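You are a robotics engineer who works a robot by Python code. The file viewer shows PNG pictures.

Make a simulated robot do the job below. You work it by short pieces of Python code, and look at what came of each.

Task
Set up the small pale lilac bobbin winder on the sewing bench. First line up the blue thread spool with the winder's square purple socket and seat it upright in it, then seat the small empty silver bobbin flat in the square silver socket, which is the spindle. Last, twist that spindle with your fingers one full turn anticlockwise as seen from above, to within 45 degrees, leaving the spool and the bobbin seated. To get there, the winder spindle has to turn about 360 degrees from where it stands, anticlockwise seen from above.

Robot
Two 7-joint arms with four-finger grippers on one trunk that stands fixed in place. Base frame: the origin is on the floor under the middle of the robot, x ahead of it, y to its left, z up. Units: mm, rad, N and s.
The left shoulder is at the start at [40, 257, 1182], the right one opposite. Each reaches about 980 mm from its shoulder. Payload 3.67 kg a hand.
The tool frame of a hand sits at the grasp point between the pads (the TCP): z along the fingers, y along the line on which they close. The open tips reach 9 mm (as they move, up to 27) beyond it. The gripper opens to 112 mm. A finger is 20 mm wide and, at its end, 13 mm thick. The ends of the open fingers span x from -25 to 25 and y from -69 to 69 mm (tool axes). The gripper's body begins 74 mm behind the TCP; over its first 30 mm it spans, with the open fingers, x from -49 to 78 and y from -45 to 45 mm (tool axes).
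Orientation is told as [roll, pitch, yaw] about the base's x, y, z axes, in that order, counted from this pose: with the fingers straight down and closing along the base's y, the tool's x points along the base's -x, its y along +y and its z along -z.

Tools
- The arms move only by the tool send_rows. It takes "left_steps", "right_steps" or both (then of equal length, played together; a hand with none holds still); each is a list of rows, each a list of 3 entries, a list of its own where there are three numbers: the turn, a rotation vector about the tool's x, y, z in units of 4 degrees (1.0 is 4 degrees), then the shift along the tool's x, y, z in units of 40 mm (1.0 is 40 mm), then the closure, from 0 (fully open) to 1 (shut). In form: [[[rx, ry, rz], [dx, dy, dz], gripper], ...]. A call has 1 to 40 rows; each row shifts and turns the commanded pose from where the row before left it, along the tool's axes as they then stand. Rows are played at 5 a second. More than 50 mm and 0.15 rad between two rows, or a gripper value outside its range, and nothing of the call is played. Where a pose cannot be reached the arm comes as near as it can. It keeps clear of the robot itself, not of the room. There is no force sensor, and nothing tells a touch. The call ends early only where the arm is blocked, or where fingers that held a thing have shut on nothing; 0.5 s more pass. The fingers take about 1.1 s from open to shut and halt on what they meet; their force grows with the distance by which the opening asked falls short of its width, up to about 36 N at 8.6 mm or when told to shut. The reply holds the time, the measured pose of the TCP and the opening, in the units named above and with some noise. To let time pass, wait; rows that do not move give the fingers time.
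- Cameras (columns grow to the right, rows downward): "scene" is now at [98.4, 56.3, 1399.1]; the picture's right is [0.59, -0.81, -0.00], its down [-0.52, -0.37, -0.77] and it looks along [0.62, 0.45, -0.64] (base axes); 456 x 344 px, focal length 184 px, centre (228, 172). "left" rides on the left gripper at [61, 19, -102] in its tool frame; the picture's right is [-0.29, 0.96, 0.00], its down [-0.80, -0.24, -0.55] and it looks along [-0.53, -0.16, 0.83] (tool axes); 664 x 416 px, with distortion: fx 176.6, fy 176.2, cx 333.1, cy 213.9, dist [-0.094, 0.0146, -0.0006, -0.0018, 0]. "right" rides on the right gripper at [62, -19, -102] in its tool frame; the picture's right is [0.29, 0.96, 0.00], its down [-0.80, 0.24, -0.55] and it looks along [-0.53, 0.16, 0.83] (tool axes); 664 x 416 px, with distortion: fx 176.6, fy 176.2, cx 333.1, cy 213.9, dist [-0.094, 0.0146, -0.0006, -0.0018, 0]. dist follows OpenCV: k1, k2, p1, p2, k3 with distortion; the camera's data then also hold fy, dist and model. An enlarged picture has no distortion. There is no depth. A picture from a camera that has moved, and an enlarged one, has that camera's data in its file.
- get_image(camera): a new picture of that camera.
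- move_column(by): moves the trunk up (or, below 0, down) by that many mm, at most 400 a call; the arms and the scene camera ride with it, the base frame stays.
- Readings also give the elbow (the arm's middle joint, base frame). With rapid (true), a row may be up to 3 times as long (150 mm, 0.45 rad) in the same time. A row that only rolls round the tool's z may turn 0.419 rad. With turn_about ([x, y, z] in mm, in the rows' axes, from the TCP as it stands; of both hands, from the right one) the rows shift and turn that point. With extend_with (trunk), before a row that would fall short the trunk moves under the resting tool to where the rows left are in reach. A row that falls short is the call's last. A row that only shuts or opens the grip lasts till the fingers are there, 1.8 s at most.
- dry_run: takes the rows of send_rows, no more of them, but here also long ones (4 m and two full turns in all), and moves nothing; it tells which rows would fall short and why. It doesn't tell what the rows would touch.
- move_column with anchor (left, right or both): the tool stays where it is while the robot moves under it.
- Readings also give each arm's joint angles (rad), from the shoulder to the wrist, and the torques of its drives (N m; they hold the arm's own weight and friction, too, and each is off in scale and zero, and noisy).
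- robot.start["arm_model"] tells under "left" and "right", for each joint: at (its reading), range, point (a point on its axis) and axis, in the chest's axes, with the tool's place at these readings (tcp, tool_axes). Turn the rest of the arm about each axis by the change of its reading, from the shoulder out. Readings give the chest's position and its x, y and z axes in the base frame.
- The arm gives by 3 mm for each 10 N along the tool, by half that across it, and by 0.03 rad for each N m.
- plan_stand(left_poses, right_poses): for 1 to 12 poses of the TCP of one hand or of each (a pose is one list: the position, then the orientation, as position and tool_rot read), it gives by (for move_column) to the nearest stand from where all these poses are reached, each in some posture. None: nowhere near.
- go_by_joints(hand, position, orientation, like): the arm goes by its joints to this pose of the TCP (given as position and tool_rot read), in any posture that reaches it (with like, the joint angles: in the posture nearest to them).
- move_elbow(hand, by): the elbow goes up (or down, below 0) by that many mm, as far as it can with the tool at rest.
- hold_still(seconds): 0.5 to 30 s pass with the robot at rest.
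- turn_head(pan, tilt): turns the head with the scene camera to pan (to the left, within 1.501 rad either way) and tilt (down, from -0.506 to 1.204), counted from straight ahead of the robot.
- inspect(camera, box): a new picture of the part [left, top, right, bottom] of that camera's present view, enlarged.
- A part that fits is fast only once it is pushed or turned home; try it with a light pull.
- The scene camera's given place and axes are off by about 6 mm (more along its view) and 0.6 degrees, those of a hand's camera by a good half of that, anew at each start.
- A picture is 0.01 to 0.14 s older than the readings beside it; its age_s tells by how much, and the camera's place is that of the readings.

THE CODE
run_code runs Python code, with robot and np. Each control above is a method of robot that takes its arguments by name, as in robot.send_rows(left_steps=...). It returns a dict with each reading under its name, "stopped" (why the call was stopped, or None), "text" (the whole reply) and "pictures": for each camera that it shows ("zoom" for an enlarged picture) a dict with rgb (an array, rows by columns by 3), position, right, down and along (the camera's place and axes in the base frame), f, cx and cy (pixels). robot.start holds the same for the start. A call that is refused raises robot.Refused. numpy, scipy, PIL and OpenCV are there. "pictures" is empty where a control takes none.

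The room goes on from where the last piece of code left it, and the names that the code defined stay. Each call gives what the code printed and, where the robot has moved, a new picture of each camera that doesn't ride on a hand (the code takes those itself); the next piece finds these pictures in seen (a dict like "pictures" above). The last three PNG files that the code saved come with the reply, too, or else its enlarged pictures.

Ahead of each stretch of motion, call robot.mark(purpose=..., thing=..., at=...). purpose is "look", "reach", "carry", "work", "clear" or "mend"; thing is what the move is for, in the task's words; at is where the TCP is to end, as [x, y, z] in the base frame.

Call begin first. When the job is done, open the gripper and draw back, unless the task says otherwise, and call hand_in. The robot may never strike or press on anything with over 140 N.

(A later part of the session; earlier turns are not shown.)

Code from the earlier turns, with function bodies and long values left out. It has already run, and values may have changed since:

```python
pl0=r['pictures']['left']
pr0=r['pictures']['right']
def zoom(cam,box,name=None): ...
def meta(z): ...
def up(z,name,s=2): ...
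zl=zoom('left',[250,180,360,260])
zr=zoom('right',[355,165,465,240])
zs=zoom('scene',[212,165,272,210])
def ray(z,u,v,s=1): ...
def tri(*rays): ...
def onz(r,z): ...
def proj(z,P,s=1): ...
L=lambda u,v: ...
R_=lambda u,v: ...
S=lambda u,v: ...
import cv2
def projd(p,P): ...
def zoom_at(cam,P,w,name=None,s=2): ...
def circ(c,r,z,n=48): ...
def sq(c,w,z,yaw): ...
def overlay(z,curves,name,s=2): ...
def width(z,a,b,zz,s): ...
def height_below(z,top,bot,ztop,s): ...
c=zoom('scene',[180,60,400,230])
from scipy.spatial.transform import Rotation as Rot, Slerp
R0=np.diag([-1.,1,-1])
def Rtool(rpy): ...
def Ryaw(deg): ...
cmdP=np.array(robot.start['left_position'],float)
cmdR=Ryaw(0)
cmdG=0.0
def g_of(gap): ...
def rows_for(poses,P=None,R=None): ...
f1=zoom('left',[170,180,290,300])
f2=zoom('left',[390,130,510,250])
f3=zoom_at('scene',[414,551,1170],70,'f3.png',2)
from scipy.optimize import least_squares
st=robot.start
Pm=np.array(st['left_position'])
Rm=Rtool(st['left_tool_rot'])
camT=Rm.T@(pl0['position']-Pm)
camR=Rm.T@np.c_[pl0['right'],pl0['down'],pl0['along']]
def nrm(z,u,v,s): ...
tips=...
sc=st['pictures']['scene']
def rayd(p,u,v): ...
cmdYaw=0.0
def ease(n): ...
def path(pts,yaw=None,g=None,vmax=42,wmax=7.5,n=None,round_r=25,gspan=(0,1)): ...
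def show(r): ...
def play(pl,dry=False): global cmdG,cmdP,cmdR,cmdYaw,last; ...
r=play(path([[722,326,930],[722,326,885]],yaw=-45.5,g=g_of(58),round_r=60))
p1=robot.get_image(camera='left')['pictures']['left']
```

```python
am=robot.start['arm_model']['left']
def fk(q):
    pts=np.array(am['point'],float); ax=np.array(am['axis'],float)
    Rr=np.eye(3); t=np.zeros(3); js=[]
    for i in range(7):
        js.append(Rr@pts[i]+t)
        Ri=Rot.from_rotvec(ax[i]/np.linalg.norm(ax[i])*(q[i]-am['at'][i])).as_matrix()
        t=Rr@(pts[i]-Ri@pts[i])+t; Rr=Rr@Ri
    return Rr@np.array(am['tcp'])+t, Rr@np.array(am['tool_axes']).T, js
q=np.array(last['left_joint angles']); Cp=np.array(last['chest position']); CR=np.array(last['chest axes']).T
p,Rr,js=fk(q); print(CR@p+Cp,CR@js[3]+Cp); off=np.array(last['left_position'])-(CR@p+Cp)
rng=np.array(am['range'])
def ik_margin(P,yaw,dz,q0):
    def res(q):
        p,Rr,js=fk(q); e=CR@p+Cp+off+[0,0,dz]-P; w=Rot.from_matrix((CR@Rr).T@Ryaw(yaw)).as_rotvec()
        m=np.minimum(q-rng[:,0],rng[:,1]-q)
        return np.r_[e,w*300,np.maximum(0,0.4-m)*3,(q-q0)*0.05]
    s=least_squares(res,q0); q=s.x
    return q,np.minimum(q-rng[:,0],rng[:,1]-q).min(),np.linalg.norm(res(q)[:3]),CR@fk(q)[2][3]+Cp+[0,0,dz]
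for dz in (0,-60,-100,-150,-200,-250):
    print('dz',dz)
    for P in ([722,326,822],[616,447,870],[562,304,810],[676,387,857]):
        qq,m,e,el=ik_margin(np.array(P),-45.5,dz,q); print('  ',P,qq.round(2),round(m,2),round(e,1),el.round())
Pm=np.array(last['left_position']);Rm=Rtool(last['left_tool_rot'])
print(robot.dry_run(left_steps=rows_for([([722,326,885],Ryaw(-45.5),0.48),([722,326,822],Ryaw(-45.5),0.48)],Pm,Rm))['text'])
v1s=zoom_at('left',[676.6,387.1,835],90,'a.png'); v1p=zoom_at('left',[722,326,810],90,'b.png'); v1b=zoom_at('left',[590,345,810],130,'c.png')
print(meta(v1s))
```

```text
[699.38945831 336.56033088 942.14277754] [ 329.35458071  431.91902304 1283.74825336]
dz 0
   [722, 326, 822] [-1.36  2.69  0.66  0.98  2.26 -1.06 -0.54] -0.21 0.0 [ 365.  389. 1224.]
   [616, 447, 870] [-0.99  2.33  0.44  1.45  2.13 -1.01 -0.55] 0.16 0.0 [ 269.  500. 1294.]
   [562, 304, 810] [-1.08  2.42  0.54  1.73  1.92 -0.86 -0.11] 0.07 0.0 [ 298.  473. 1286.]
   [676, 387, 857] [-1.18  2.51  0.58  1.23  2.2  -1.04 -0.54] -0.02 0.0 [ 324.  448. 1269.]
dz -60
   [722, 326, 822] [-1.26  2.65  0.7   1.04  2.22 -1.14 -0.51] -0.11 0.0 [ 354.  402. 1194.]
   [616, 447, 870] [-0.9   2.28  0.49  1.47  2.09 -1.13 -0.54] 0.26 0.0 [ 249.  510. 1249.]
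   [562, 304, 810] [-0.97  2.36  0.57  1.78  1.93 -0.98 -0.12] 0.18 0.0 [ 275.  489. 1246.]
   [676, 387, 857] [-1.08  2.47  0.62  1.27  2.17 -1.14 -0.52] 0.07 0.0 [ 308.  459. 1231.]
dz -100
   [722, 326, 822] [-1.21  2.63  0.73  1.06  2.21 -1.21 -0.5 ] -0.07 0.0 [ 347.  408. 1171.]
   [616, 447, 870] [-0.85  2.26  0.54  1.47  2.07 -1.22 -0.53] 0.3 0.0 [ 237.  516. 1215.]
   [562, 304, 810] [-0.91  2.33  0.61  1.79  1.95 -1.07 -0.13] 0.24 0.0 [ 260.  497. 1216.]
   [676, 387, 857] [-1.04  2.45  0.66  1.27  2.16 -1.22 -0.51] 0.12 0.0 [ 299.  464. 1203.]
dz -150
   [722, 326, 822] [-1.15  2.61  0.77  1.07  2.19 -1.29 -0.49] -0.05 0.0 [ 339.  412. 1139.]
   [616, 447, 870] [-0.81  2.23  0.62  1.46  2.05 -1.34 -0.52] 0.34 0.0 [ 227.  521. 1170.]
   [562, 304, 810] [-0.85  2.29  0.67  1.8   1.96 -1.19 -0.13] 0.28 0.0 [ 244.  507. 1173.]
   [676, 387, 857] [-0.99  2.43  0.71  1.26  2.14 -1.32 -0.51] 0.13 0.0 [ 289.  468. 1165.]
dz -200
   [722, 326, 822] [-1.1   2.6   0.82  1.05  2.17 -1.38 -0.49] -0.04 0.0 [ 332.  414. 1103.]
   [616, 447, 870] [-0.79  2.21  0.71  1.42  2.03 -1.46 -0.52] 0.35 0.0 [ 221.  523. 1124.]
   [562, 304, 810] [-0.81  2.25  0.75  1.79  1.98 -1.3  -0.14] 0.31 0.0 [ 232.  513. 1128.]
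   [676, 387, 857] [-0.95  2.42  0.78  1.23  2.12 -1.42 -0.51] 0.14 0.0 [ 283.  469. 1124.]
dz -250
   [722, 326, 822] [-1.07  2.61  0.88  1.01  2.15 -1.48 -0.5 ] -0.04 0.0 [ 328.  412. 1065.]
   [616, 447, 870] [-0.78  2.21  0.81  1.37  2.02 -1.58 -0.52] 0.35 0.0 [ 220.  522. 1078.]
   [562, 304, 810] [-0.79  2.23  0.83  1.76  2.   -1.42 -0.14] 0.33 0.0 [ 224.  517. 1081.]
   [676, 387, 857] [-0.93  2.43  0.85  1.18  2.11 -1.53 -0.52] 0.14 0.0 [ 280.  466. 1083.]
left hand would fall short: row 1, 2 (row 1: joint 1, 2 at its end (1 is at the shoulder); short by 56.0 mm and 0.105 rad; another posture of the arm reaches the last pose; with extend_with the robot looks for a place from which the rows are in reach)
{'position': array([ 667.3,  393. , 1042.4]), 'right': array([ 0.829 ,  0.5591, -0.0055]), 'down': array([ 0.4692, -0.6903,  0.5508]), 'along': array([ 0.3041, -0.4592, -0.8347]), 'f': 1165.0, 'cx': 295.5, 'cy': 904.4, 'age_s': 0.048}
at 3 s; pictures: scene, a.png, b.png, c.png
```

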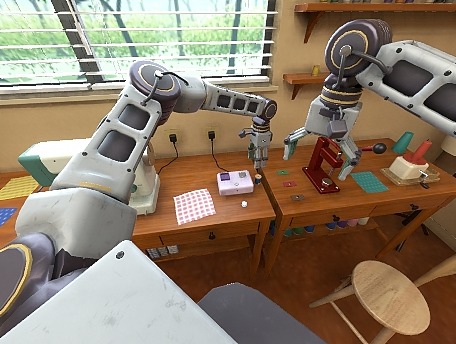

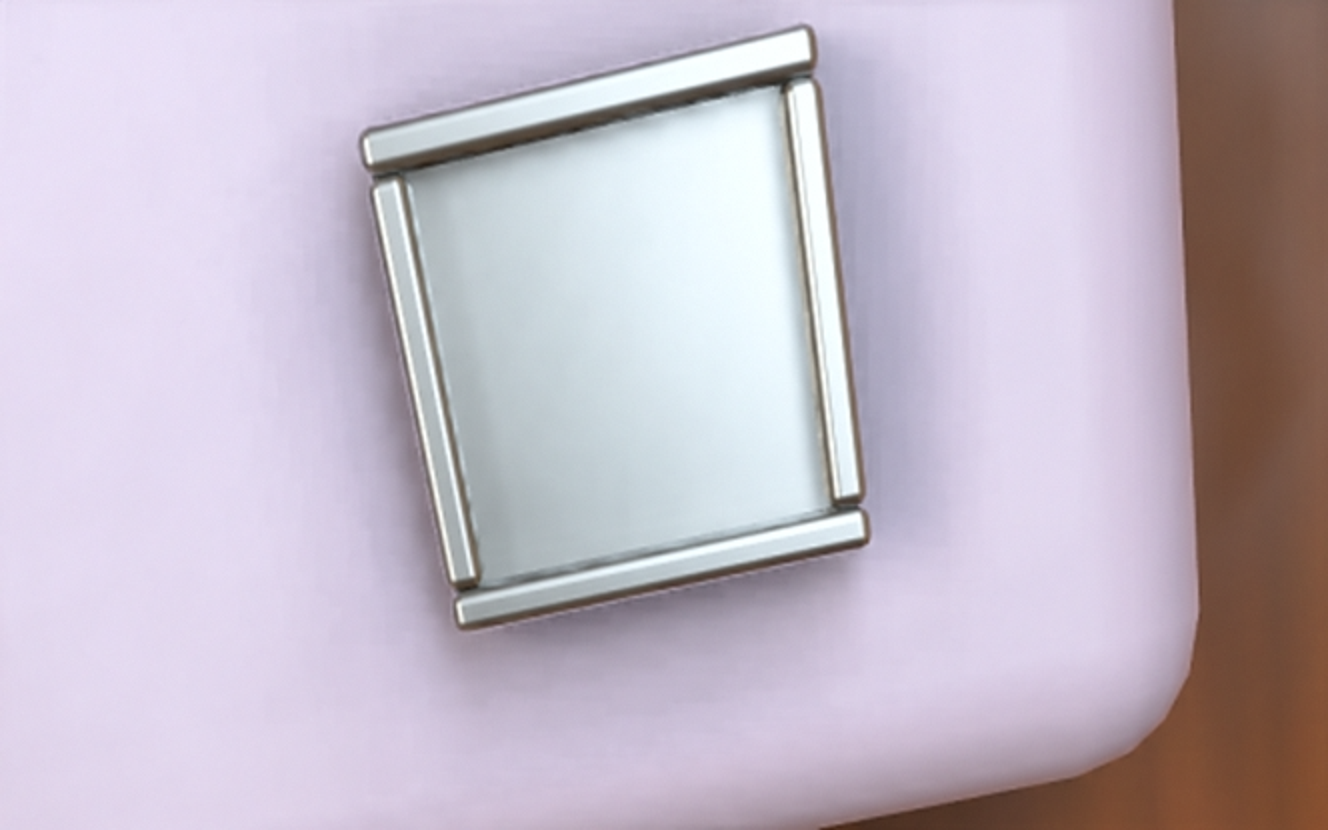

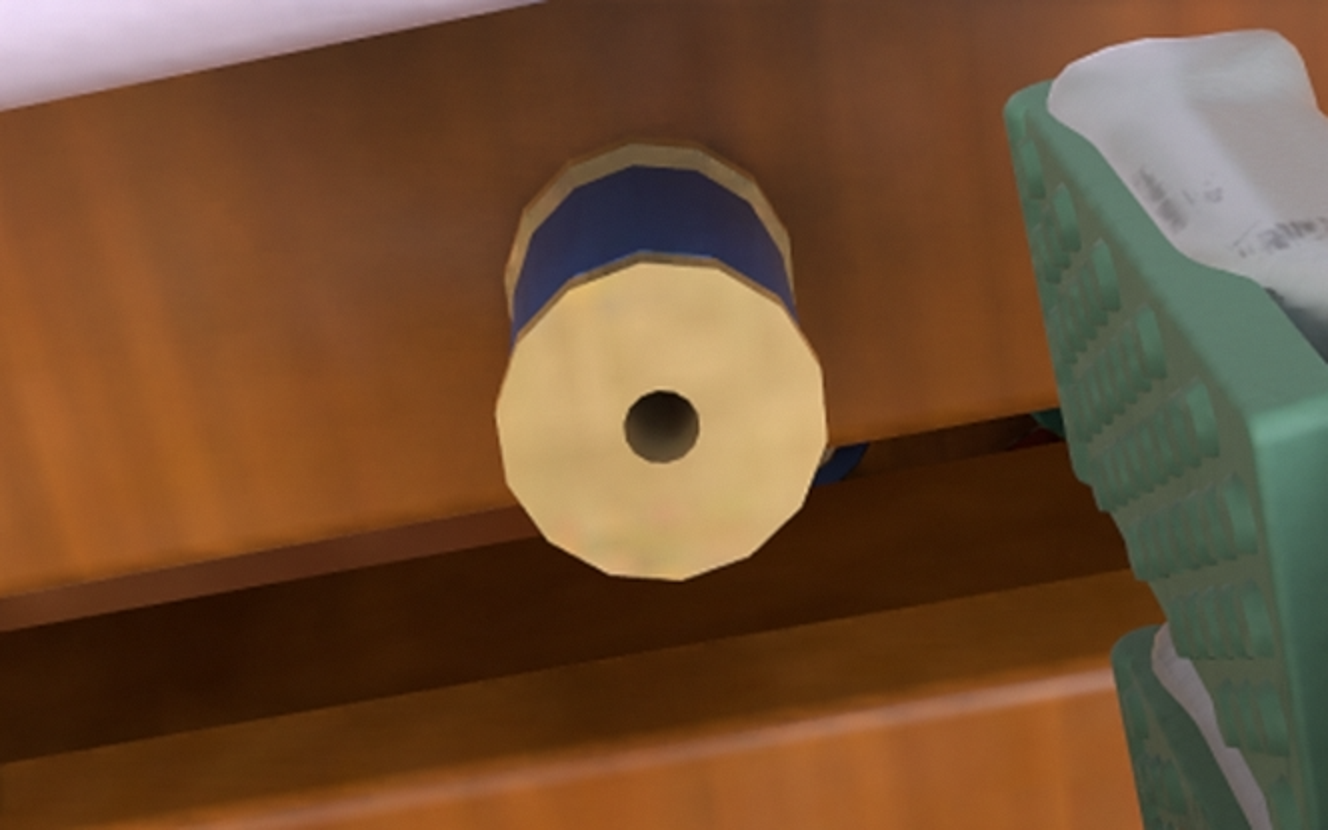

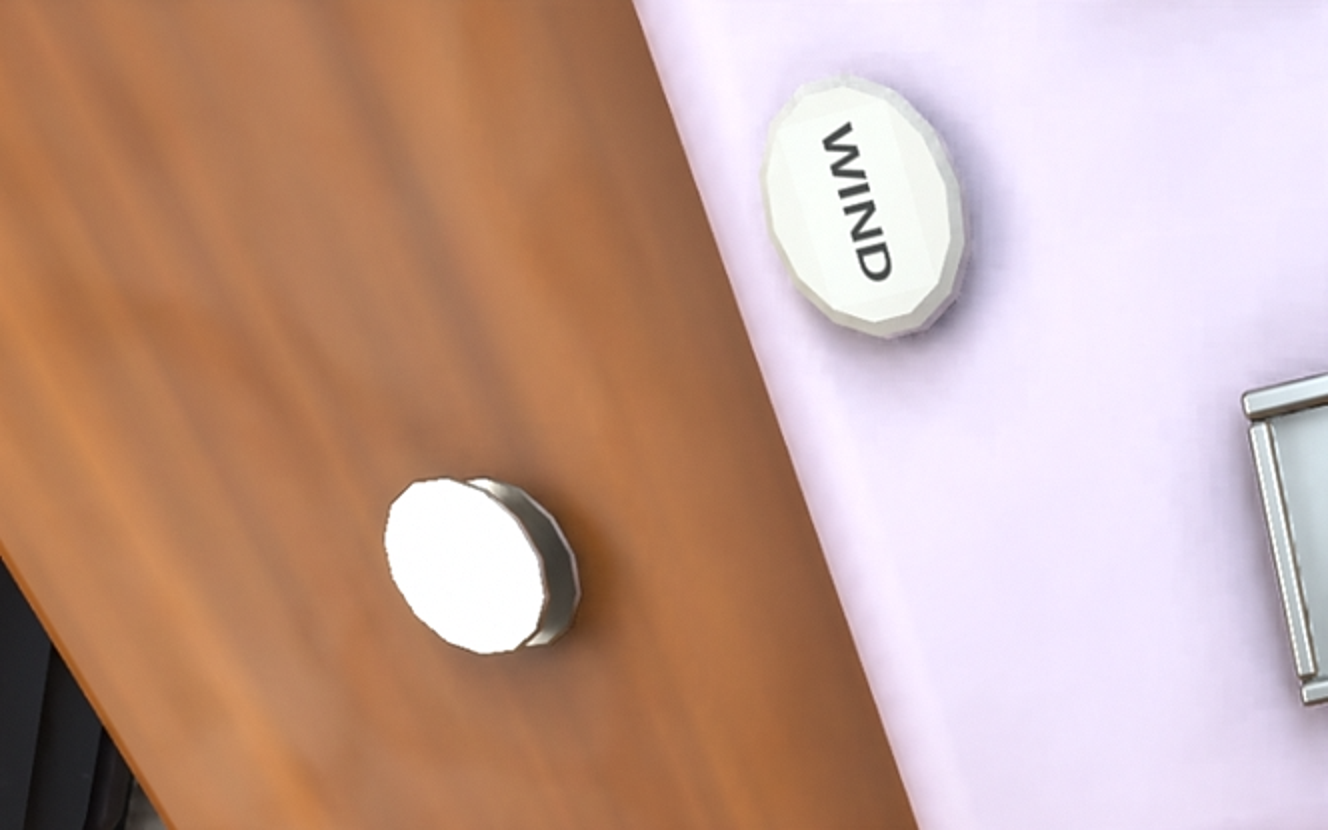

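```python
def Ryt(yaw,tilt): return Ryaw(yaw)@Rot.from_rotvec([0,np.radians(tilt),0]).as_matrix()
print(Ryt(-45.5,-6)[:,2])
def ik2(P,Rt,dz,q0):
    def res(q):
        p,Rr,js=fk(q); e=CR@p+Cp+off+[0,0,dz]-P; w=Rot.from_matrix((CR@Rr).T@Rt).as_rotvec()
        m=np.minimum(q-rng[:,0],rng[:,1]-q)
        return np.r_[e,w*300,np.exp(-m/0.1),(q-q0)*0.01]
    s=least_squares(res,q0); q=s.x
    return q,np.minimum(q-rng[:,0],rng[:,1]-q).min(),np.linalg.norm(res(q)[:3]),CR@fk(q)[2][3]+Cp+[0,0,dz]
for dz in (-120,-150,-180,-210):
    for tilt in (-4,-6,-8,-10):
        print(dz,tilt,[round(ik2(np.array([722,326,zz]),Ryt(-45.5,tilt),dz,q)[1],3) for zz in (822,890)])
A=lambda u,v: ray(v1s,u,v,2); B=lambda u,v: ray(v1p,u,v,2); C=lambda u,v: ray(v1b,u,v,2)
print('spool',tri(L(576,686),B(662,426)),tri(L(576,686),B(662,426),S(1062,263)))
print('bobbin',tri(L(314,259),C(467,566)))
print('silver',tri(L(656,520),A(358,131)),tri(L(616,587),A(457,634)),tri(L(711,626),A(873,545)),tri(L(755,558),A(815,22)))
w1=onz(B(0,110),820);w2=onz(B(545,0),820); t=(w2-w1)/np.linalg.norm(w2-w1); print('winder side',w1,w2,np.degrees(np.arctan2(t[1],t[0])),np.cross(t,np.array([722,326,820])-w1))
n=np.array([0.713,0.701,0])
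for uv in ((110,128),(140,135),(100,140)):
    p,d=ray(sc,*uv); print('machine',(p+d*(724-p@n)/(d@n)).round())
```

```text
[ 0.07326497 -0.07455497 -0.9945219 ]
-120 -4 [np.float64(-0.012), np.float64(0.023)]
-120 -6 [np.float64(0.005), np.float64(0.041)]
-120 -8 [np.float64(0.021), np.float64(0.058)]
-120 -10 [np.float64(0.036), np.float64(0.075)]
-150 -4 [np.float64(0.007), np.float64(0.031)]
-150 -6 [np.float64(0.024), np.float64(0.049)]
-150 -8 [np.float64(0.04), np.float64(0.067)]
-150 -10 [np.float64(0.056), np.float64(0.084)]
-180 -4 [np.float64(0.02), np.float64(0.033)]
-180 -6 [np.float64(0.038), np.float64(0.052)]
-180 -8 [np.float64(0.055), np.float64(0.071)]
-180 -10 [np.float64(0.072), np.float64(0.089)]
-210 -4 [np.float64(0.029), np.float64(0.031)]
-210 -6 [np.float64(0.047), np.float64(0.05)]
-210 -8 [np.float64(0.065), np.float64(0.069)]
-210 -10 [np.float64(0.082), np.float64(0.088)]
spool (array([718.4, 331.1, 827.2]), [0.0, 0.0]) (array([721.5, 328.2, 821.5]), [1.3, 2.1, 1.5])
bobbin (array([560.7, 308.2, 795. ]), [0.3, 0.3])
silver (array([648.5, 390.1, 843.9]), [0.1, 0.1]) (array([671. , 367.4, 841.7]), [0.3, 0.3]) (array([693.8, 390. , 842.4]), [0.0, 0.0]) (array([671.2, 412.8, 843.1]), [0.2, 0.2])
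winder side [657.35582179 320.35044999 820.        ] [690.8371317  353.69696139 820.        ] 44.88442875337986 [  0.           0.         -41.61515662]
machine [ 325.  703. 1123.]
machine [ 385.  642. 1090.]
machine [ 291.  737. 1082.]
at 3 s; pictures: none, as the robot has not moved
```

```python
robot.mark(purpose='reach',thing='blue thread spool',at=[720,330,828])
last=robot.move_column(by=-180,anchor='left'); print(last['text'])
Pm=np.array(last['left_position']);Rm=Rtool(last['left_tool_rot'])
for tilt in (0,-3,-4,-5,-6):
    print(tilt,robot.dry_run(left_steps=rows_for([([718.5,331,885],Ryt(-45.5,tilt),0.48),([718.5,331,828],Ryt(-45.5,tilt),0.48)],Pm,Rm))['text'])
```

```text
time_s: 6.7
left_position: [703.2, 340.6, 939.9]
left_tool_rot: [0.0, -0.004, -0.684]
left_finger_gap: 63.8
left_joint angles: [-0.981, 2.555, 0.897, 1.054, 2.142, -1.55, -0.387]
left_joint torques: [29.41, 5.05, 8.63, -4.36, 0.24, 0.01, 0.08]
left_elbow: [306.1, 429.0, 1154.0]
right_position: [498.2, 92.1, 973.6]
right_tool_rot: [-0.003, 0.002, -0.001]
right_finger_gap: 112.1
right_joint angles: [1.752, 0.136, -1.304, 1.456, -1.422, 1.878, -1.777]
right_joint torques: [23.23, 0.98, 12.67, -0.1, -0.03, -0.05, -0.09]
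right_elbow: [386.2, -273.2, 1070.2]
trunk travel left (down, up): [-122.0, 391.0]
chest position: [5.0, 0.8, 1000.6]
chest axes: [[1.0, 0.0, -0.0053], [0.0, 1.0, -0.0016], [0.0053, 0.0016, 1.0]]
head pan, tilt: [0.627, 0.688]
0 every row is in reach
-3 every row is in reach
-4 every row is in reach
-5 every row is in reach
-6 every row is in reach
at 7 s; pictures: scene
```

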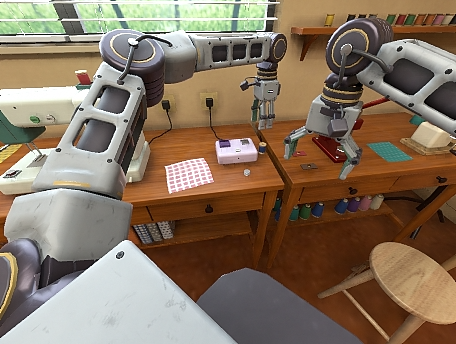

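```python
zs2=zoom('scene',[210,133,272,180]); up(zs2,'zs2.png',3)
cmdP=np.array([703.1,340.4,939.5]); cmdYaw=np.degrees(-0.684); cmdTilt=0.0; cmdR=Ryt(cmdYaw,0); cmdG=g_of(63.8)
def play(pl,dry=False,tilt=None):
    global cmdP,cmdR,cmdG,cmdYaw,cmdTilt,last
    tilt=cmdTilt if tilt is None else tilt
    tl=cmdTilt+(tilt-cmdTilt)*ease(len(pl))
    rows=rows_for([(p,Ryt(y,t),g) for (p,y,g),t in zip(pl,tl)])
    d=robot.dry_run(left_steps=rows)['text']
    if dry or 'every row is in reach' not in d: print('NOT PLAYED',len(rows),d); return
    r=robot.send_rows(left_steps=rows)
    cmdP=np.array(pl[-1][0],float); cmdYaw=pl[-1][1]; cmdTilt=tilt; cmdR=Ryt(cmdYaw,tilt); cmdG=pl[-1][2]; last=r
    print('rows',len(rows),'cmd',cmdP.round(1),Rot.from_matrix(cmdR@R0).as_euler('xyz').round(3),round(112*(1-cmdG),1)); show(r)
    for ln in r['text'].split('\n'):
        if r['stopped'] or 'reach' in ln or 'allow' in ln or 'block' in ln: print(ln)
    return r
r=play(path([[718.5,331,905],[718.5,331,872]],yaw=-45.5,g=g_of(56),vmax=25),tilt=-3)
p2=robot.get_image(camera='left')['pictures']['left']; print(meta(p2))
v2p=zoom_at('left',[718.5,331,825],200,'b.png'); v2s=zoom_at('left',[671,390,842],130,'a.png'); v2b=zoom_at('left',[561,308,792],90)
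```

```text
rows 5 cmd [718.5 331.  872. ] [ 0.    -0.052 -0.794] 56.0
stopped None
time_s 8.8
left_position [716.4, 328.6, 874.1]
left_tool_rot [0.0, -0.056, -0.793]
left_finger_gap 55.9
left_joint angles [-1.094, 2.519, 0.96, 1.1, 2.077, -1.426, -0.463]
left_joint torques [30.55, 3.46, 9.17, -3.85, 0.09, 0.13, 0.06]
left_elbow [314.1, 440.7, 1120.3]
chest position [4.9, 0.7, 1000.8]
left joints allow a turn about the tool's z of: [2.443, -3.491]
{'position': array([683.1, 389.6, 973.7]), 'right': array([0.885 , 0.4654, 0.016 ]), 'down': array([ 0.3644, -0.7136,  0.5983]), 'along': array([ 0.2899, -0.5237, -0.8011]), 'f': 176.6, 'cx': 333.1, 'cy': 213.9, 'fy': 176.2, 'dist': array([-0.094 ,  0.0146, -0.0006, -0.0018,  0.    ]), 'model': 'radial', 'age_s': 0.053}
at 9 s; pictures: scene, zs2.png, b.png, a.png
```

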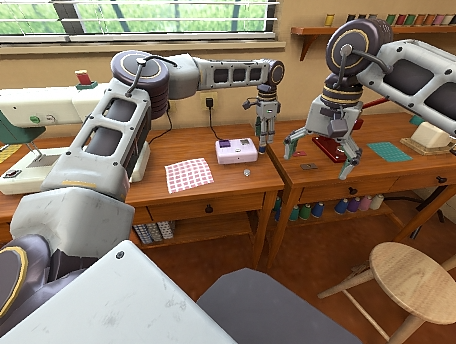

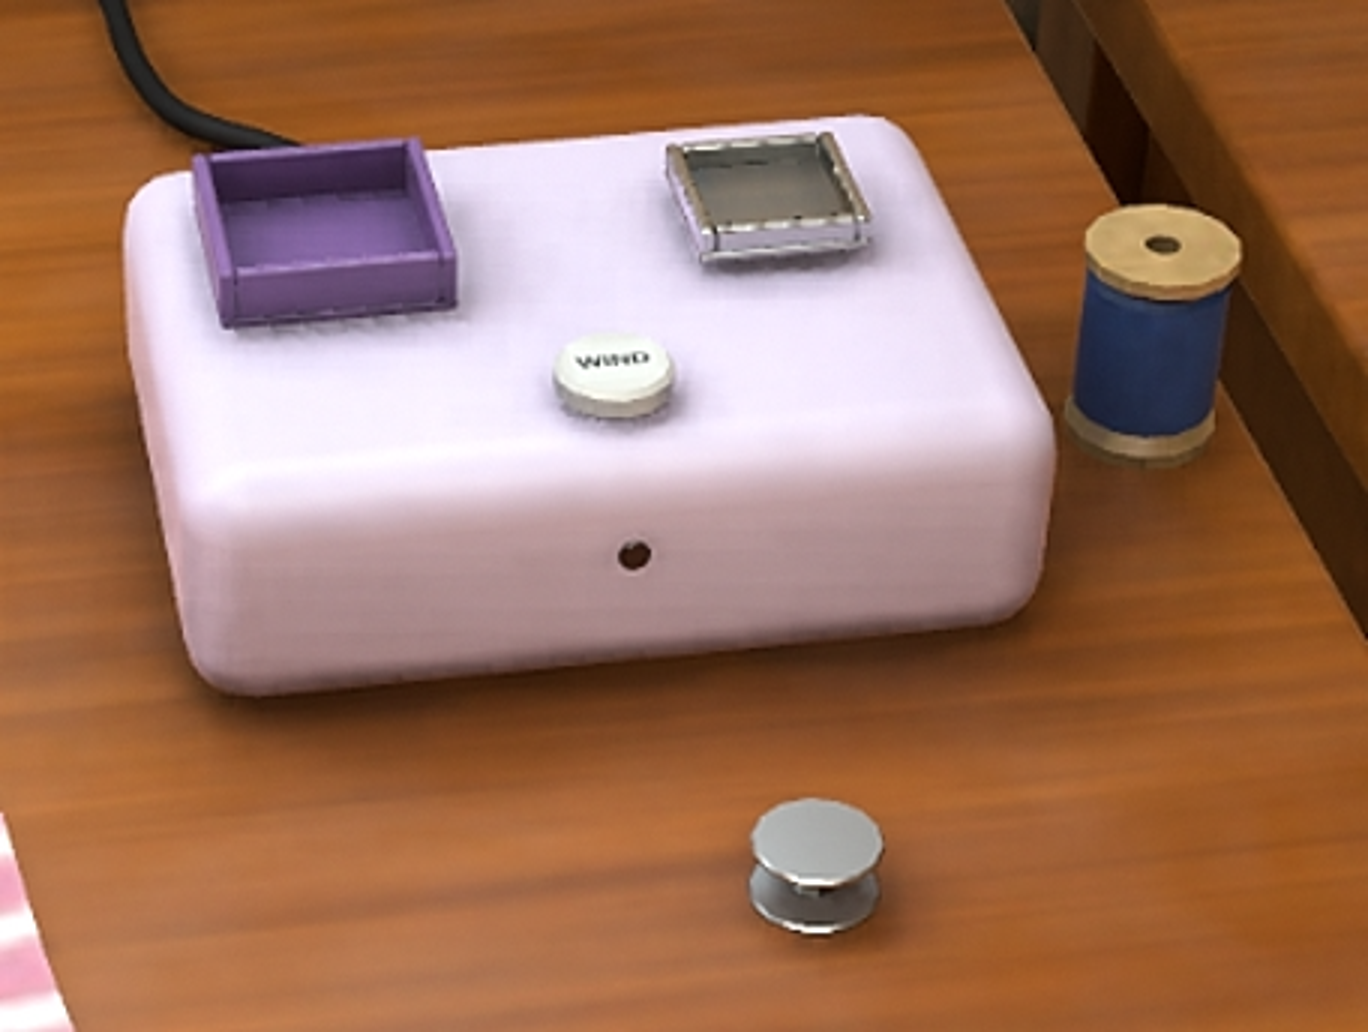

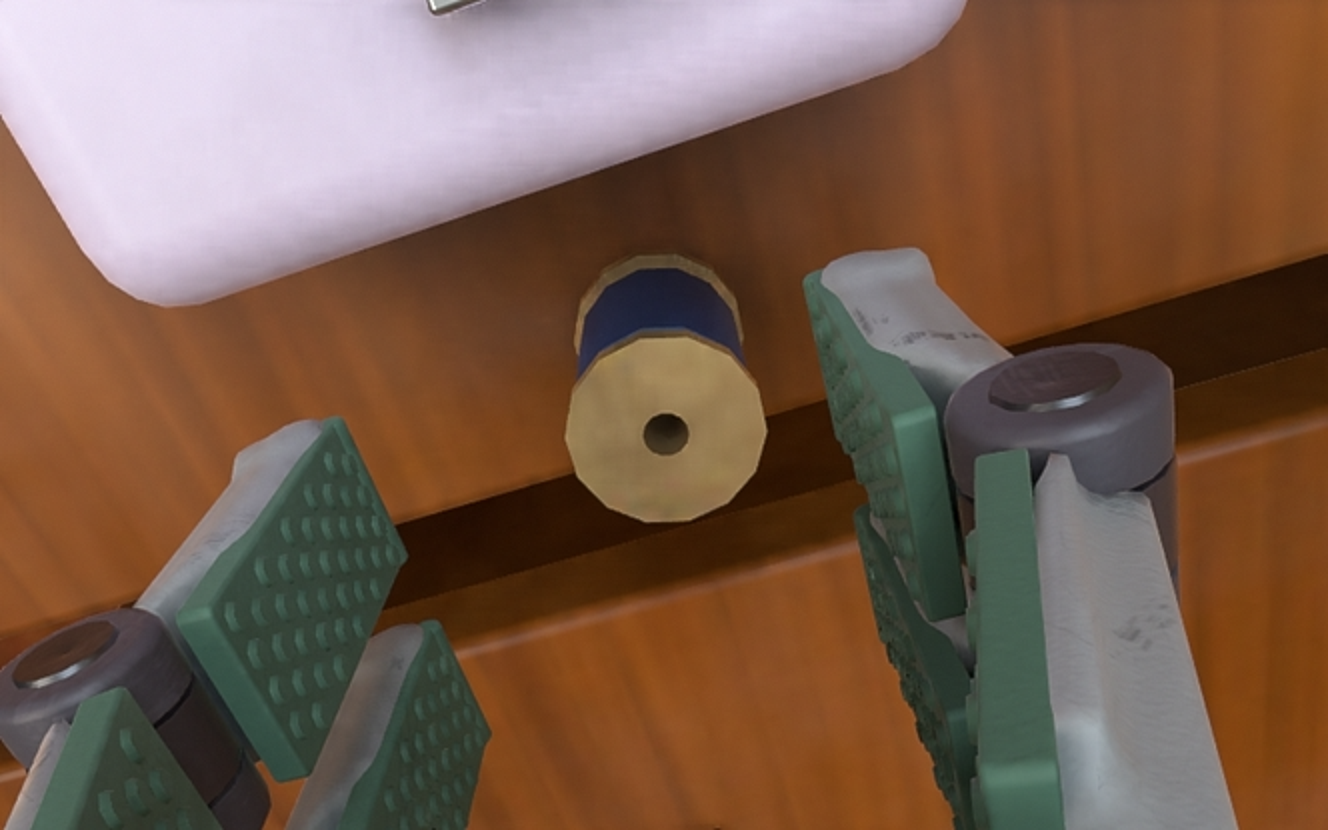

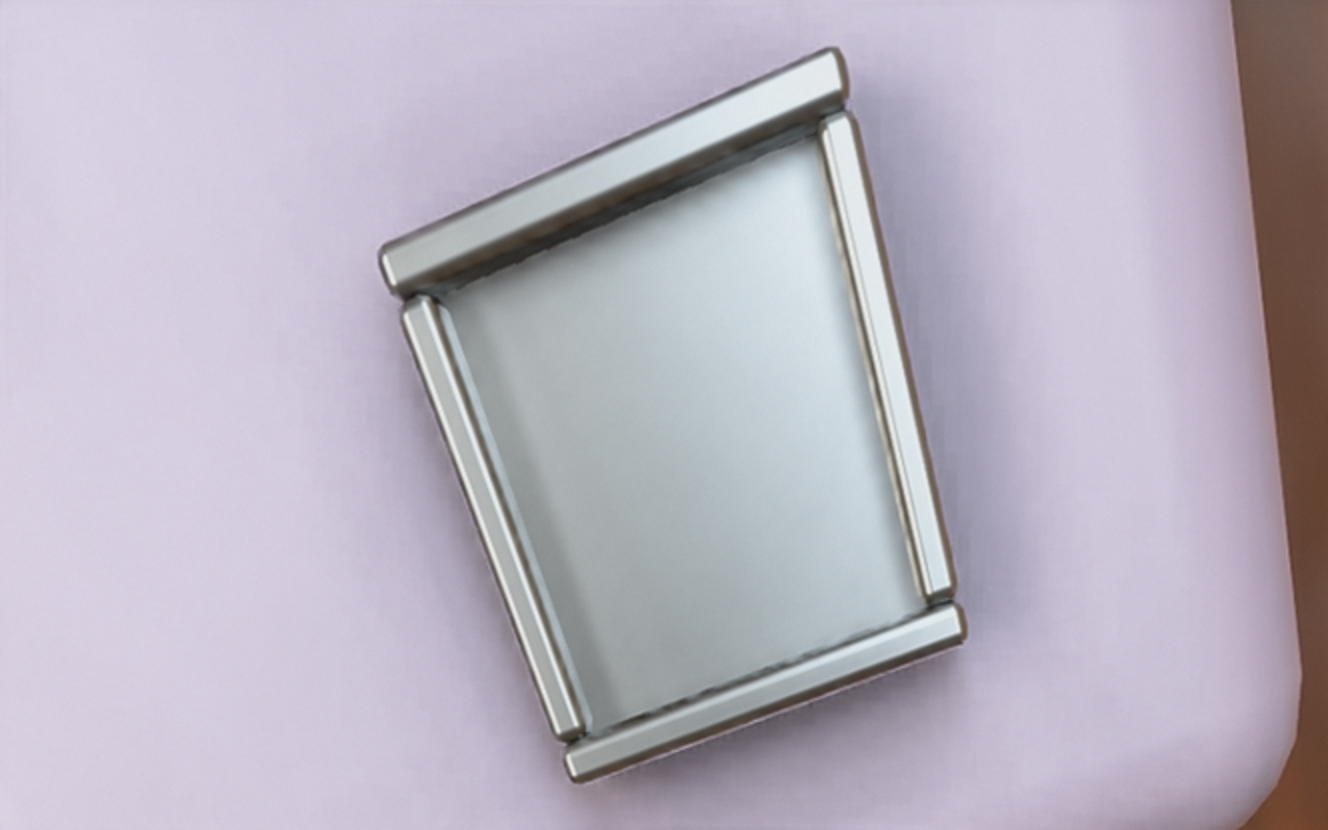

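```python
Rc=Rot.from_matrix(np.c_[[-0.2885,0.9575,0],[-0.7970,-0.2402,-0.5542],[-0.5306,-0.1599,0.8324]]).as_matrix(); Tc=np.array([61.4,18.8,-102.3])
def camM(z): return Rot.from_matrix(np.c_[z['right'],z['down'],z['along']]).as_matrix()
def tcp_of(z):
    Rt=camM(z)@Rc.T; return z['position']-Rt@Tc,Rt
for z in (pl0,p1,p2,v2p):
    P,Rt=tcp_of(z); print(P.round(1),Rot.from_matrix(Rt@R0).as_euler('xyz').round(4))
obs=[] # (cam, view, pic, u, v, s, point)
def add(cam,view,z,s,**pts):
    for k,(u,v) in pts.items(): obs.append((cam,view,z,u,v,s,k))
add('L','l0',zl,2,spool=(576,686),bob=(314,259),btn=(572,404),pFL=(765,288),pFR=(704,399),pBR=(840,458),pBL=(909,349),sFL=(656,520),sFR=(616,587),sBR=(711,626),sBL=(755,558))
add('R','r0',zr,2,spool=(345,681),bob=(507,146))
add('S','s0',zs,3,spool=(1062,263),bob=(746,873),btn=(565,417),pFL=(214,327),pFR=(425,304),pBR=(391,171),pBL=(187,192),sFL=(649,275),sFR=(798,258),sBR=(763,162),sBL=(614,177))
add('S','s1',zs2,3,spool=(1163,245),bob=(818,839),btn=(613,361),pFL=(219,272),pFR=(458,254),pBR=(420,138),pBL=(191,155),sFL=(703,229),sFR=(873,215),sBR=(831,132),sBL=(665,145))
add('L','l1',v1s,2,sFL=(358,131),sFR=(457,634),sBR=(873,545),sBL=(815,22))
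add('L','l1',v1p,2,spool=(662,426)); add('L','l1',v1b,2,bob=(467,566),btn=(858,205))
add('L','l2',v2s,2,sFL=(375,248),sFR=(570,787),sBR=(970,640),sBL=(842,41)); add('L','l2',v2p,2,spool=(666,434))
fobs=[(z,u,v,2,x,y,'open') for z,u,v,x,y in tips]
fobs+=[(v2p,342,416,2,25,-28,'g56'),(v2p,409,558,2,5,-28,'g56'),(v2p,439,620,2,-5,-28,'g56'),(v2p,492,733,2,-25,-28,'g56'),(v2p,803,277,2,25,28,'g56'),(v2p,853,510,2,-5,28,'g56')]
def BA(verbose=True):
    global cal,PT,VW,TIP
    names=sorted({o[6] for o in obs}); views=sorted({o[1] for o in obs}); gs=sorted({f[6] for f in fobs})
    x0=np.r_[np.zeros(18),np.zeros(6*len(views)),np.concatenate([tri(*[ray(o[2],o[3],o[4],o[5]) for o in obs if o[6]==n])[0] for n in names]),[9 if g=='open' else 25 for g in gs],0,0]
    Ms=[camM(o[2]) for o in obs]
    def unpack(x):
        i=18; cal={c:x[6*k:6*k+6] for k,c in enumerate('LRS')}
        VW={v:x[i+6*k:i+6*k+6] for k,v in enumerate(views)}; i+=6*len(views)
        PT={n:x[i+3*k:i+3*k+3] for k,n in enumerate(names)}; i+=3*len(names)
        TIP={g:x[i+k] for k,g in enumerate(gs)}; TIP['dy']=x[-2]; TIP['dx']=x[-1]
        return cal,VW,PT,TIP
    def res(x):
        cal,VW,PT,TIP=unpack(x); r=[]
        RC={c:Rot.from_rotvec(cal[c][3:]).as_matrix() for c in cal}; RV={v:Rot.from_rotvec(VW[v][3:]).as_matrix() for v in VW}
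        for (c,vw,z,u,v,s,n),M in zip(obs,Ms):
            M=RV[vw]@M; p=z['position']+VW[vw][:3]+M@cal[c][:3]; qv=(M@RC[c]).T@(PT[n]-p)
            r+=list((qv[:2]/qv[2]-nrm(z,u,v,s))/np.hypot(0.7/z['f'],0.2/qv[2]))
        for z,u,v,s,fx,fy,g in fobs:
            qv=(Rc@RC['L']).T@(np.array([fx+TIP['dx']*np.sign(fx)*(1 if abs(fx)>15 else -1),fy+np.sign(fy)*TIP['dy'],TIP[g]])-Tc-Rc@cal['L'][:3])
            r+=list((qv[:2]/qv[2]-nrm(z,u,v,s))/(0.3/qv[2]))
        for c in cal:
            k=1 if c=='S' else 0.55; r+=list(cal[c][:3]/(np.array([4,4,6])*k))+list(cal[c][3:]/(0.008*k))
        for v in VW: r+=list(VW[v][:3]/0.5)+list(VW[v][3:]/0.002)
        r+=[(TIP['open']-8.8)/0.5,TIP['dy']/0.7,TIP['dx']/0.4]
        for grp in (('sFL','sFR','sBR','sBL'),('pFL','pFR','pBR','pBL')):
            zz=np.array([PT[k][2] for k in grp]); r+=list((zz-zz.mean())/0.1)
        return np.array(r)
    s=least_squares(res,x0,x_scale='jac'); cal,VW,PT,TIP=unpack(s.x)
    sd=unpack(np.sqrt(np.diag(np.linalg.inv(s.jac.T@s.jac))))
    print('cost',2*s.cost,'dof',len(s.fun)-len(s.x))
    if verbose:
        for c in cal: print(c,cal[c][:3].round(1),cal[c][3:].round(4),sd[0][c].round(3))
        for v in VW: print(v,VW[v][:3].round(1),VW[v][3:].round(4))
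        for n in PT: print(n,PT[n].round(1),sd[2][n].round(1))
    print({k:round(float(v),2) for k,v in TIP.items()})
    for p in 'sp': print(p,np.mean([PT[p+k] for k in ('FL','FR','BR','BL')],0).round(1),np.linalg.norm(PT[p+'FL']-PT[p+'BR'])/2**.5)
BA()
```

```text
[ 415.2  553.  1153.5] [-0.0013  0.001   0.0023]
[702.3 339.6 939.8] [-0.0041  0.0055 -0.6848]
[716.7 328.6 875. ] [-3.000e-04 -5.640e-02 -7.944e-01]
[716.7 328.6 875. ] [-3.000e-04 -5.640e-02 -7.944e-01]
cost 44.042022696863384 dof 96
L [ 2.1 -0.4  0.7] [ 0.0001  0.0006 -0.0015] [0.362 0.428 0.632 0.002 0.002 0.002]
R [ 1.2  2.3 -3. ] [-0.0068  0.0044 -0.0014] [1.748 1.747 2.089 0.003 0.003 0.003]
S [-3.   0.4 -8.6] [ 0.0036 -0.0025 -0.0019] [2.644 2.736 2.872 0.004 0.004 0.003]
l0 [-0.  -0.1 -0.1] [-0.      0.0006 -0.0011]
l1 [ 0.4 -0.1 -0.2] [-0.0003 -0.0011 -0.    ]
l2 [-0.3  0.1  0.1] [0.     0.0006 0.0003]
r0 [0.  0.1 0.1] [ 0.001  -0.0012  0.0007]
s0 [-0.2 -0.1  0. ] [-0.0002  0.0007  0.0001]
s1 [0.1 0.1 0. ] [ 0.0003 -0.0009  0.0001]
bob [562.3 308.4 791.5] [0.6 0.6 1.1]
btn [607.4 381.9 836. ] [0.6 0.5 1. ]
pBL [613.2 481.8 841.5] [0.7 0.6 1.1]
pBR [643.9 451.  841.5] [0.7 0.6 1.1]
pFL [582.8 450.8 841.6] [0.7 0.6 1.1]
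pFR [613.4 420.5 841.5] [0.7 0.6 1.1]
sBL [673.5 413.9 838.9] [0.5 0.5 1. ]
sBR [696.4 390.9 838.9] [0.5 0.5 1. ]
sFL [650.6 390.9 838.9] [0.5 0.5 1. ]
sFR [673.3 368.  838.9] [0.5 0.5 1. ]
spool [721.9 331.  822.2] [0.6 0.6 1.2]
{'g56': 25.43, 'open': 8.92, 'dy': 0.23, 'dx': 0.07}
s [673.5 390.9 838.9] 32.32769448033584
p [613.4 451.  841.5] 43.228852431489734
at 9 s; pictures: none, as the robot has not moved
```

```python
cmdP=np.array([716.6,328.6,874.6])
r=play(path([[721.4,331.5,855],[721.4,331.5,823.5]],g=g_of(46),vmax=18))
def look():
    p=robot.get_image(camera='left')['pictures']['left']; P,Rt=tcp_of(p); print('tcp',P.round(1),Rot.from_matrix(Rt@R0).as_euler('xyz').round(4),'err',(P-cmdP).round(1)); return p
def corr(z,c='L'):
    M=camM(z); z=dict(z); z['position']=z['position']+M@cal[c][:3]; M=M@Rot.from_rotvec(cal[c][3:]).as_matrix()
    z['right'],z['down'],z['along']=M.T; return z
p3=look()
v3p=zoom_at('left',[722,331,812],200); overlay(corr(v3p),[circ(PT['spool'],15,822.2),circ(PT['spool'],15,780.5)],'a.png')
```

```text
rows 5 cmd [721.4 331.5 823.5] [ 0.    -0.052 -0.794] 46.0
stopped None
time_s 10.3
left_position [720.9, 331.4, 823.1]
left_tool_rot [0.004, -0.057, -0.796]
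left_finger_gap 46.8
left_joint angles [-1.143, 2.527, 0.897, 1.105, 2.094, -1.326, -0.476]
left_joint torques [31.27, 3.22, 9.13, -3.41, 0.07, 0.22, 0.19]
left_elbow [323.3, 437.6, 1108.1]
chest position [6.4, -0.2, 1000.9]
left joints allow a turn about the tool's z of: [2.443, -3.491]
tcp [722.5 333.4 823. ] [ 0.0038 -0.0566 -0.7955] err [ 1.1  1.9 -0.5]
at 10 s; pictures: scene, a.png
```

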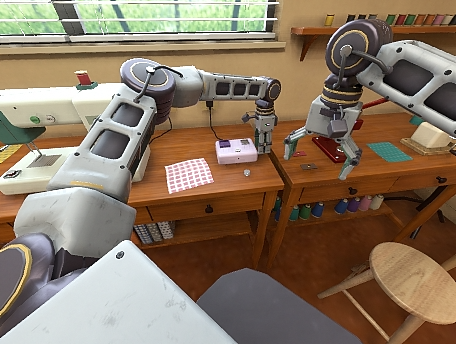

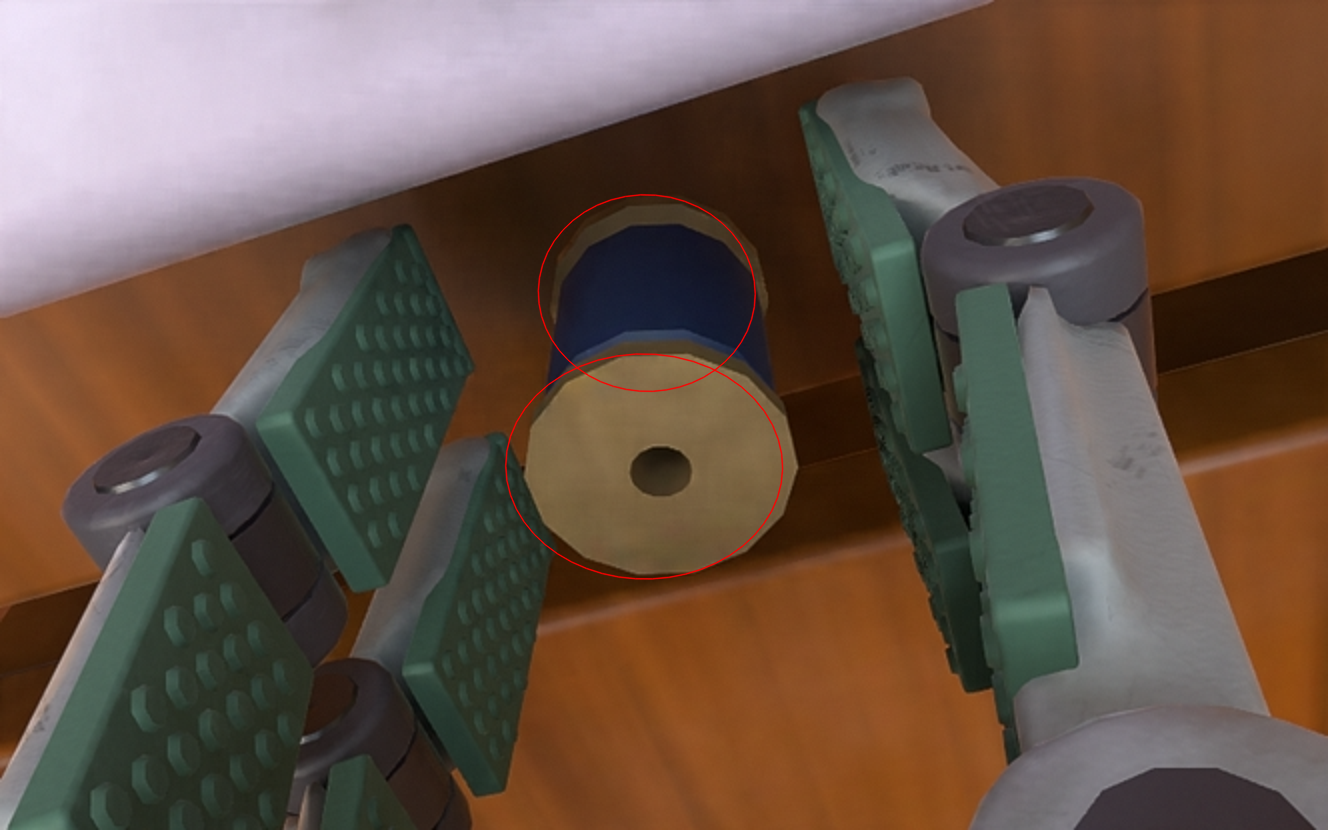

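```python
add('L','l3',v3p,2,spool=(661,471))
fobs+=[(v3p,410,224,2,25,-23.2,'g46'),(v3p,475,369,2,5,-23.2,'g46'),(v3p,503,432,2,-5,-23.2,'g46'),(v3p,798,107,2,25,23.2,'g46'),(v3p,854,345,2,-5,23.2,'g46')]
def toolcam(z):
    z=dict(z); z['position']=Tc+Rc@cal['L'][:3]; M=Rc@Rot.from_rotvec(cal['L'][3:]).as_matrix(); z['right'],z['down'],z['along']=M.T; return z
e=onz(ray(toolcam(v3p),661,471,2),1.0); print('spool top in tool',e.round(1), width(toolcam(v3p),(525,478),(798,466),1.0,2))
if np.linalg.norm(e[:2])<2.5:
    r=play([(cmdP,cmdYaw,g_of(33)),(cmdP,cmdYaw,g_of(21)),(cmdP,cmdYaw,g_of(21))])
    look(); v4p=zoom_at('left',[722,331,812],200,'a.png')
    s4=zoom_at('scene',[722,331,812],50,'b.png')
```

```text
spool top in tool [-1.4 -0.3  1. ] 29.74329338656135
rows 3 cmd [721.4 331.5 823.5] [ 0.    -0.052 -0.794] 21.0
stopped None
time_s 11.8
left_position [720.8, 331.2, 823.3]
left_tool_rot [0.0, -0.056, -0.796]
left_finger_gap 26.7
left_joint angles [-1.145, 2.527, 0.899, 1.103, 2.096, -1.33, -0.478]
left_joint torques [31.1, 2.73, 8.75, -3.99, 0.13, 0.2, 0.11]
left_elbow [323.2, 439.1, 1109.9]
chest position [6.5, -0.1, 1000.9]
left joints allow a turn about the tool's z of: [2.443, -3.491]
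tcp [722.1 332.5 822.2] [-5.000e-04 -5.420e-02 -7.937e-01] err [ 0.7  1.  -1.3]
at 12 s; pictures: scene, a.png, b.png
```

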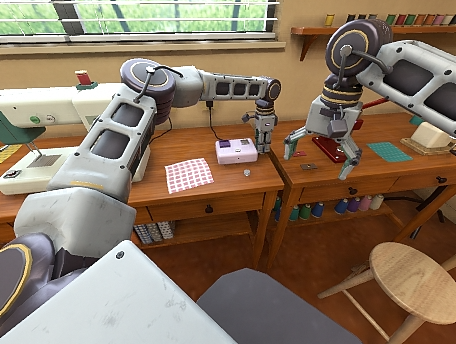

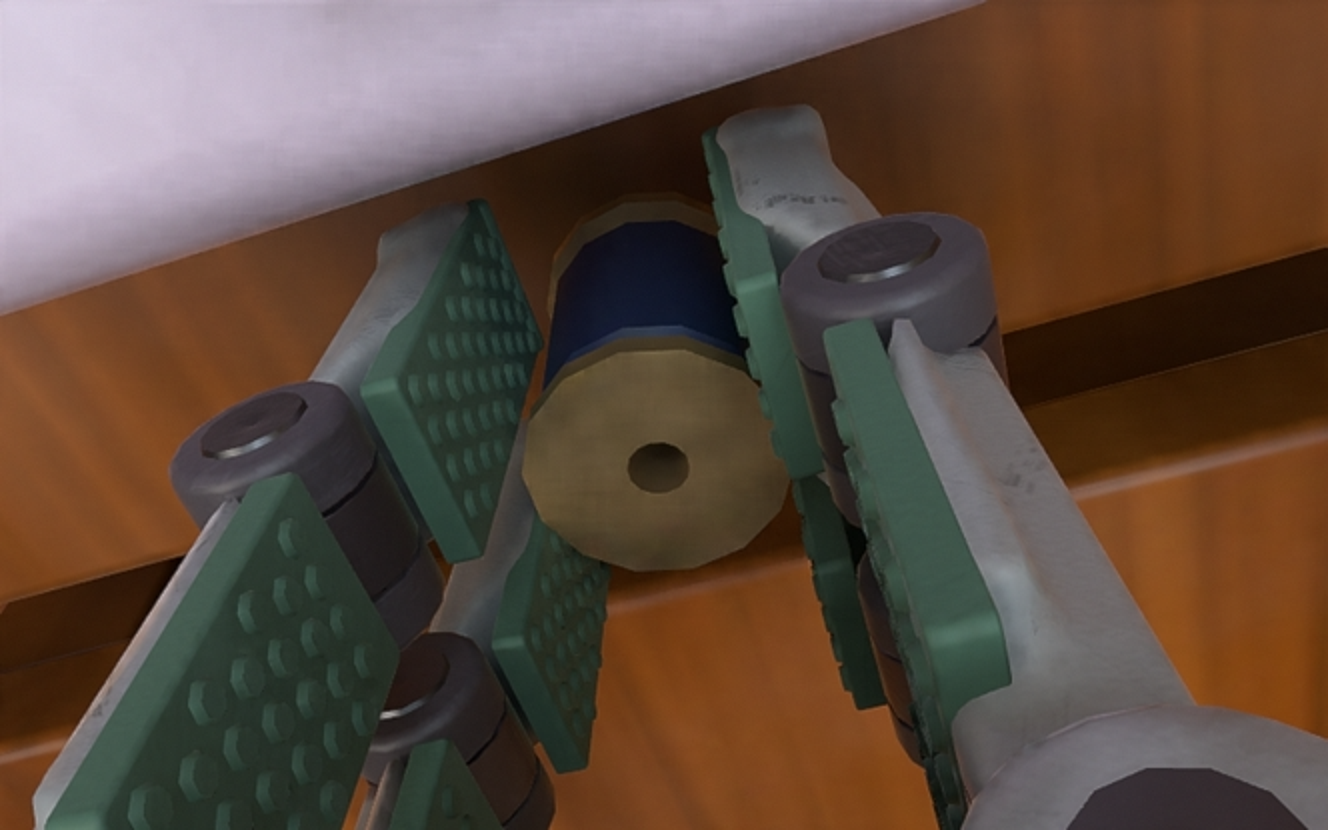

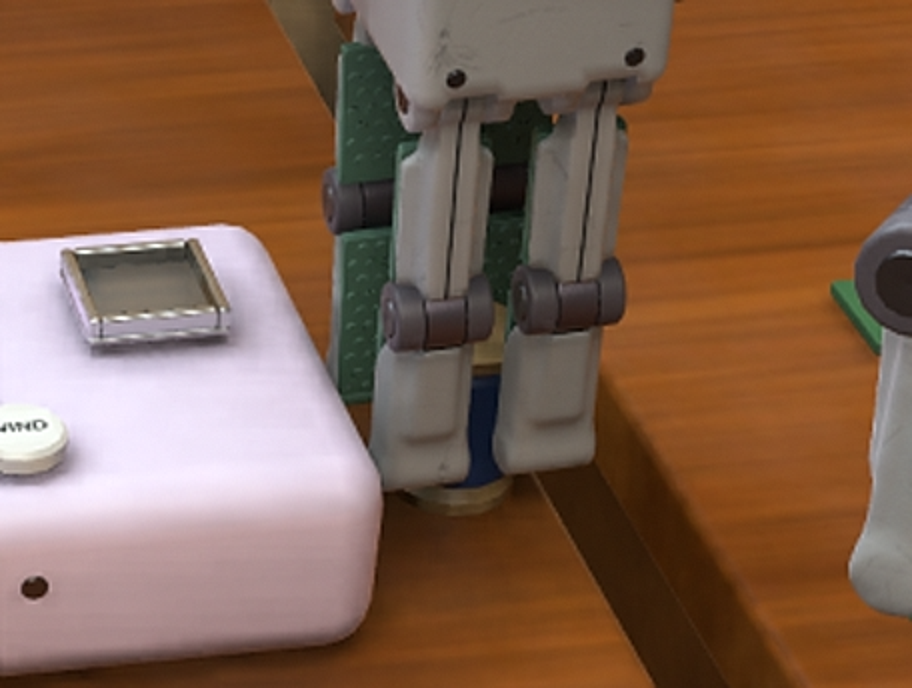

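```python
robot.mark(purpose='carry',thing='blue thread spool',at=[613,451.5,873])
r=play(path([[721.4,331.5,915],[613,451.5,915],[613,451.5,893]],vmax=32,round_r=40))
p5=look(); v5=zoom_at('left',[613,451,855],200); 
pc=np.mean([PT['p'+k] for k in ('FL','FR','BR','BL')],0)
overlay(corr(v5),[sq(pc,43.2,841.5,45)],'a.png')
s5=zoom_at('scene',[613,451,850],50,'b.png',3)
r5=zoom_at('right',[613,451,850],80,'c.png')
```

```text
rows 13 cmd [613.  451.5 893. ] [ 0.    -0.052 -0.794] 21.0
stopped None
time_s 14.9
left_position [615.1, 453.2, 892.9]
left_tool_rot [0.0, -0.056, -0.796]
left_finger_gap 26.7
left_joint angles [-0.826, 2.136, 0.808, 1.442, 1.976, -1.471, -0.517]
left_joint torques [23.09, 11.11, 11.35, -2.86, 0.2, 0.21, 0.05]
left_elbow [208.1, 540.2, 1126.9]
chest position [5.9, 2.7, 1000.1]
left joints allow a turn about the tool's z of: [2.443, -3.665]
tcp [614.6 452.9 893.3] [-3.000e-04 -5.620e-02 -7.952e-01] err [1.6 1.4 0.3]
at 15 s; pictures: scene, a.png, b.png, c.png
```

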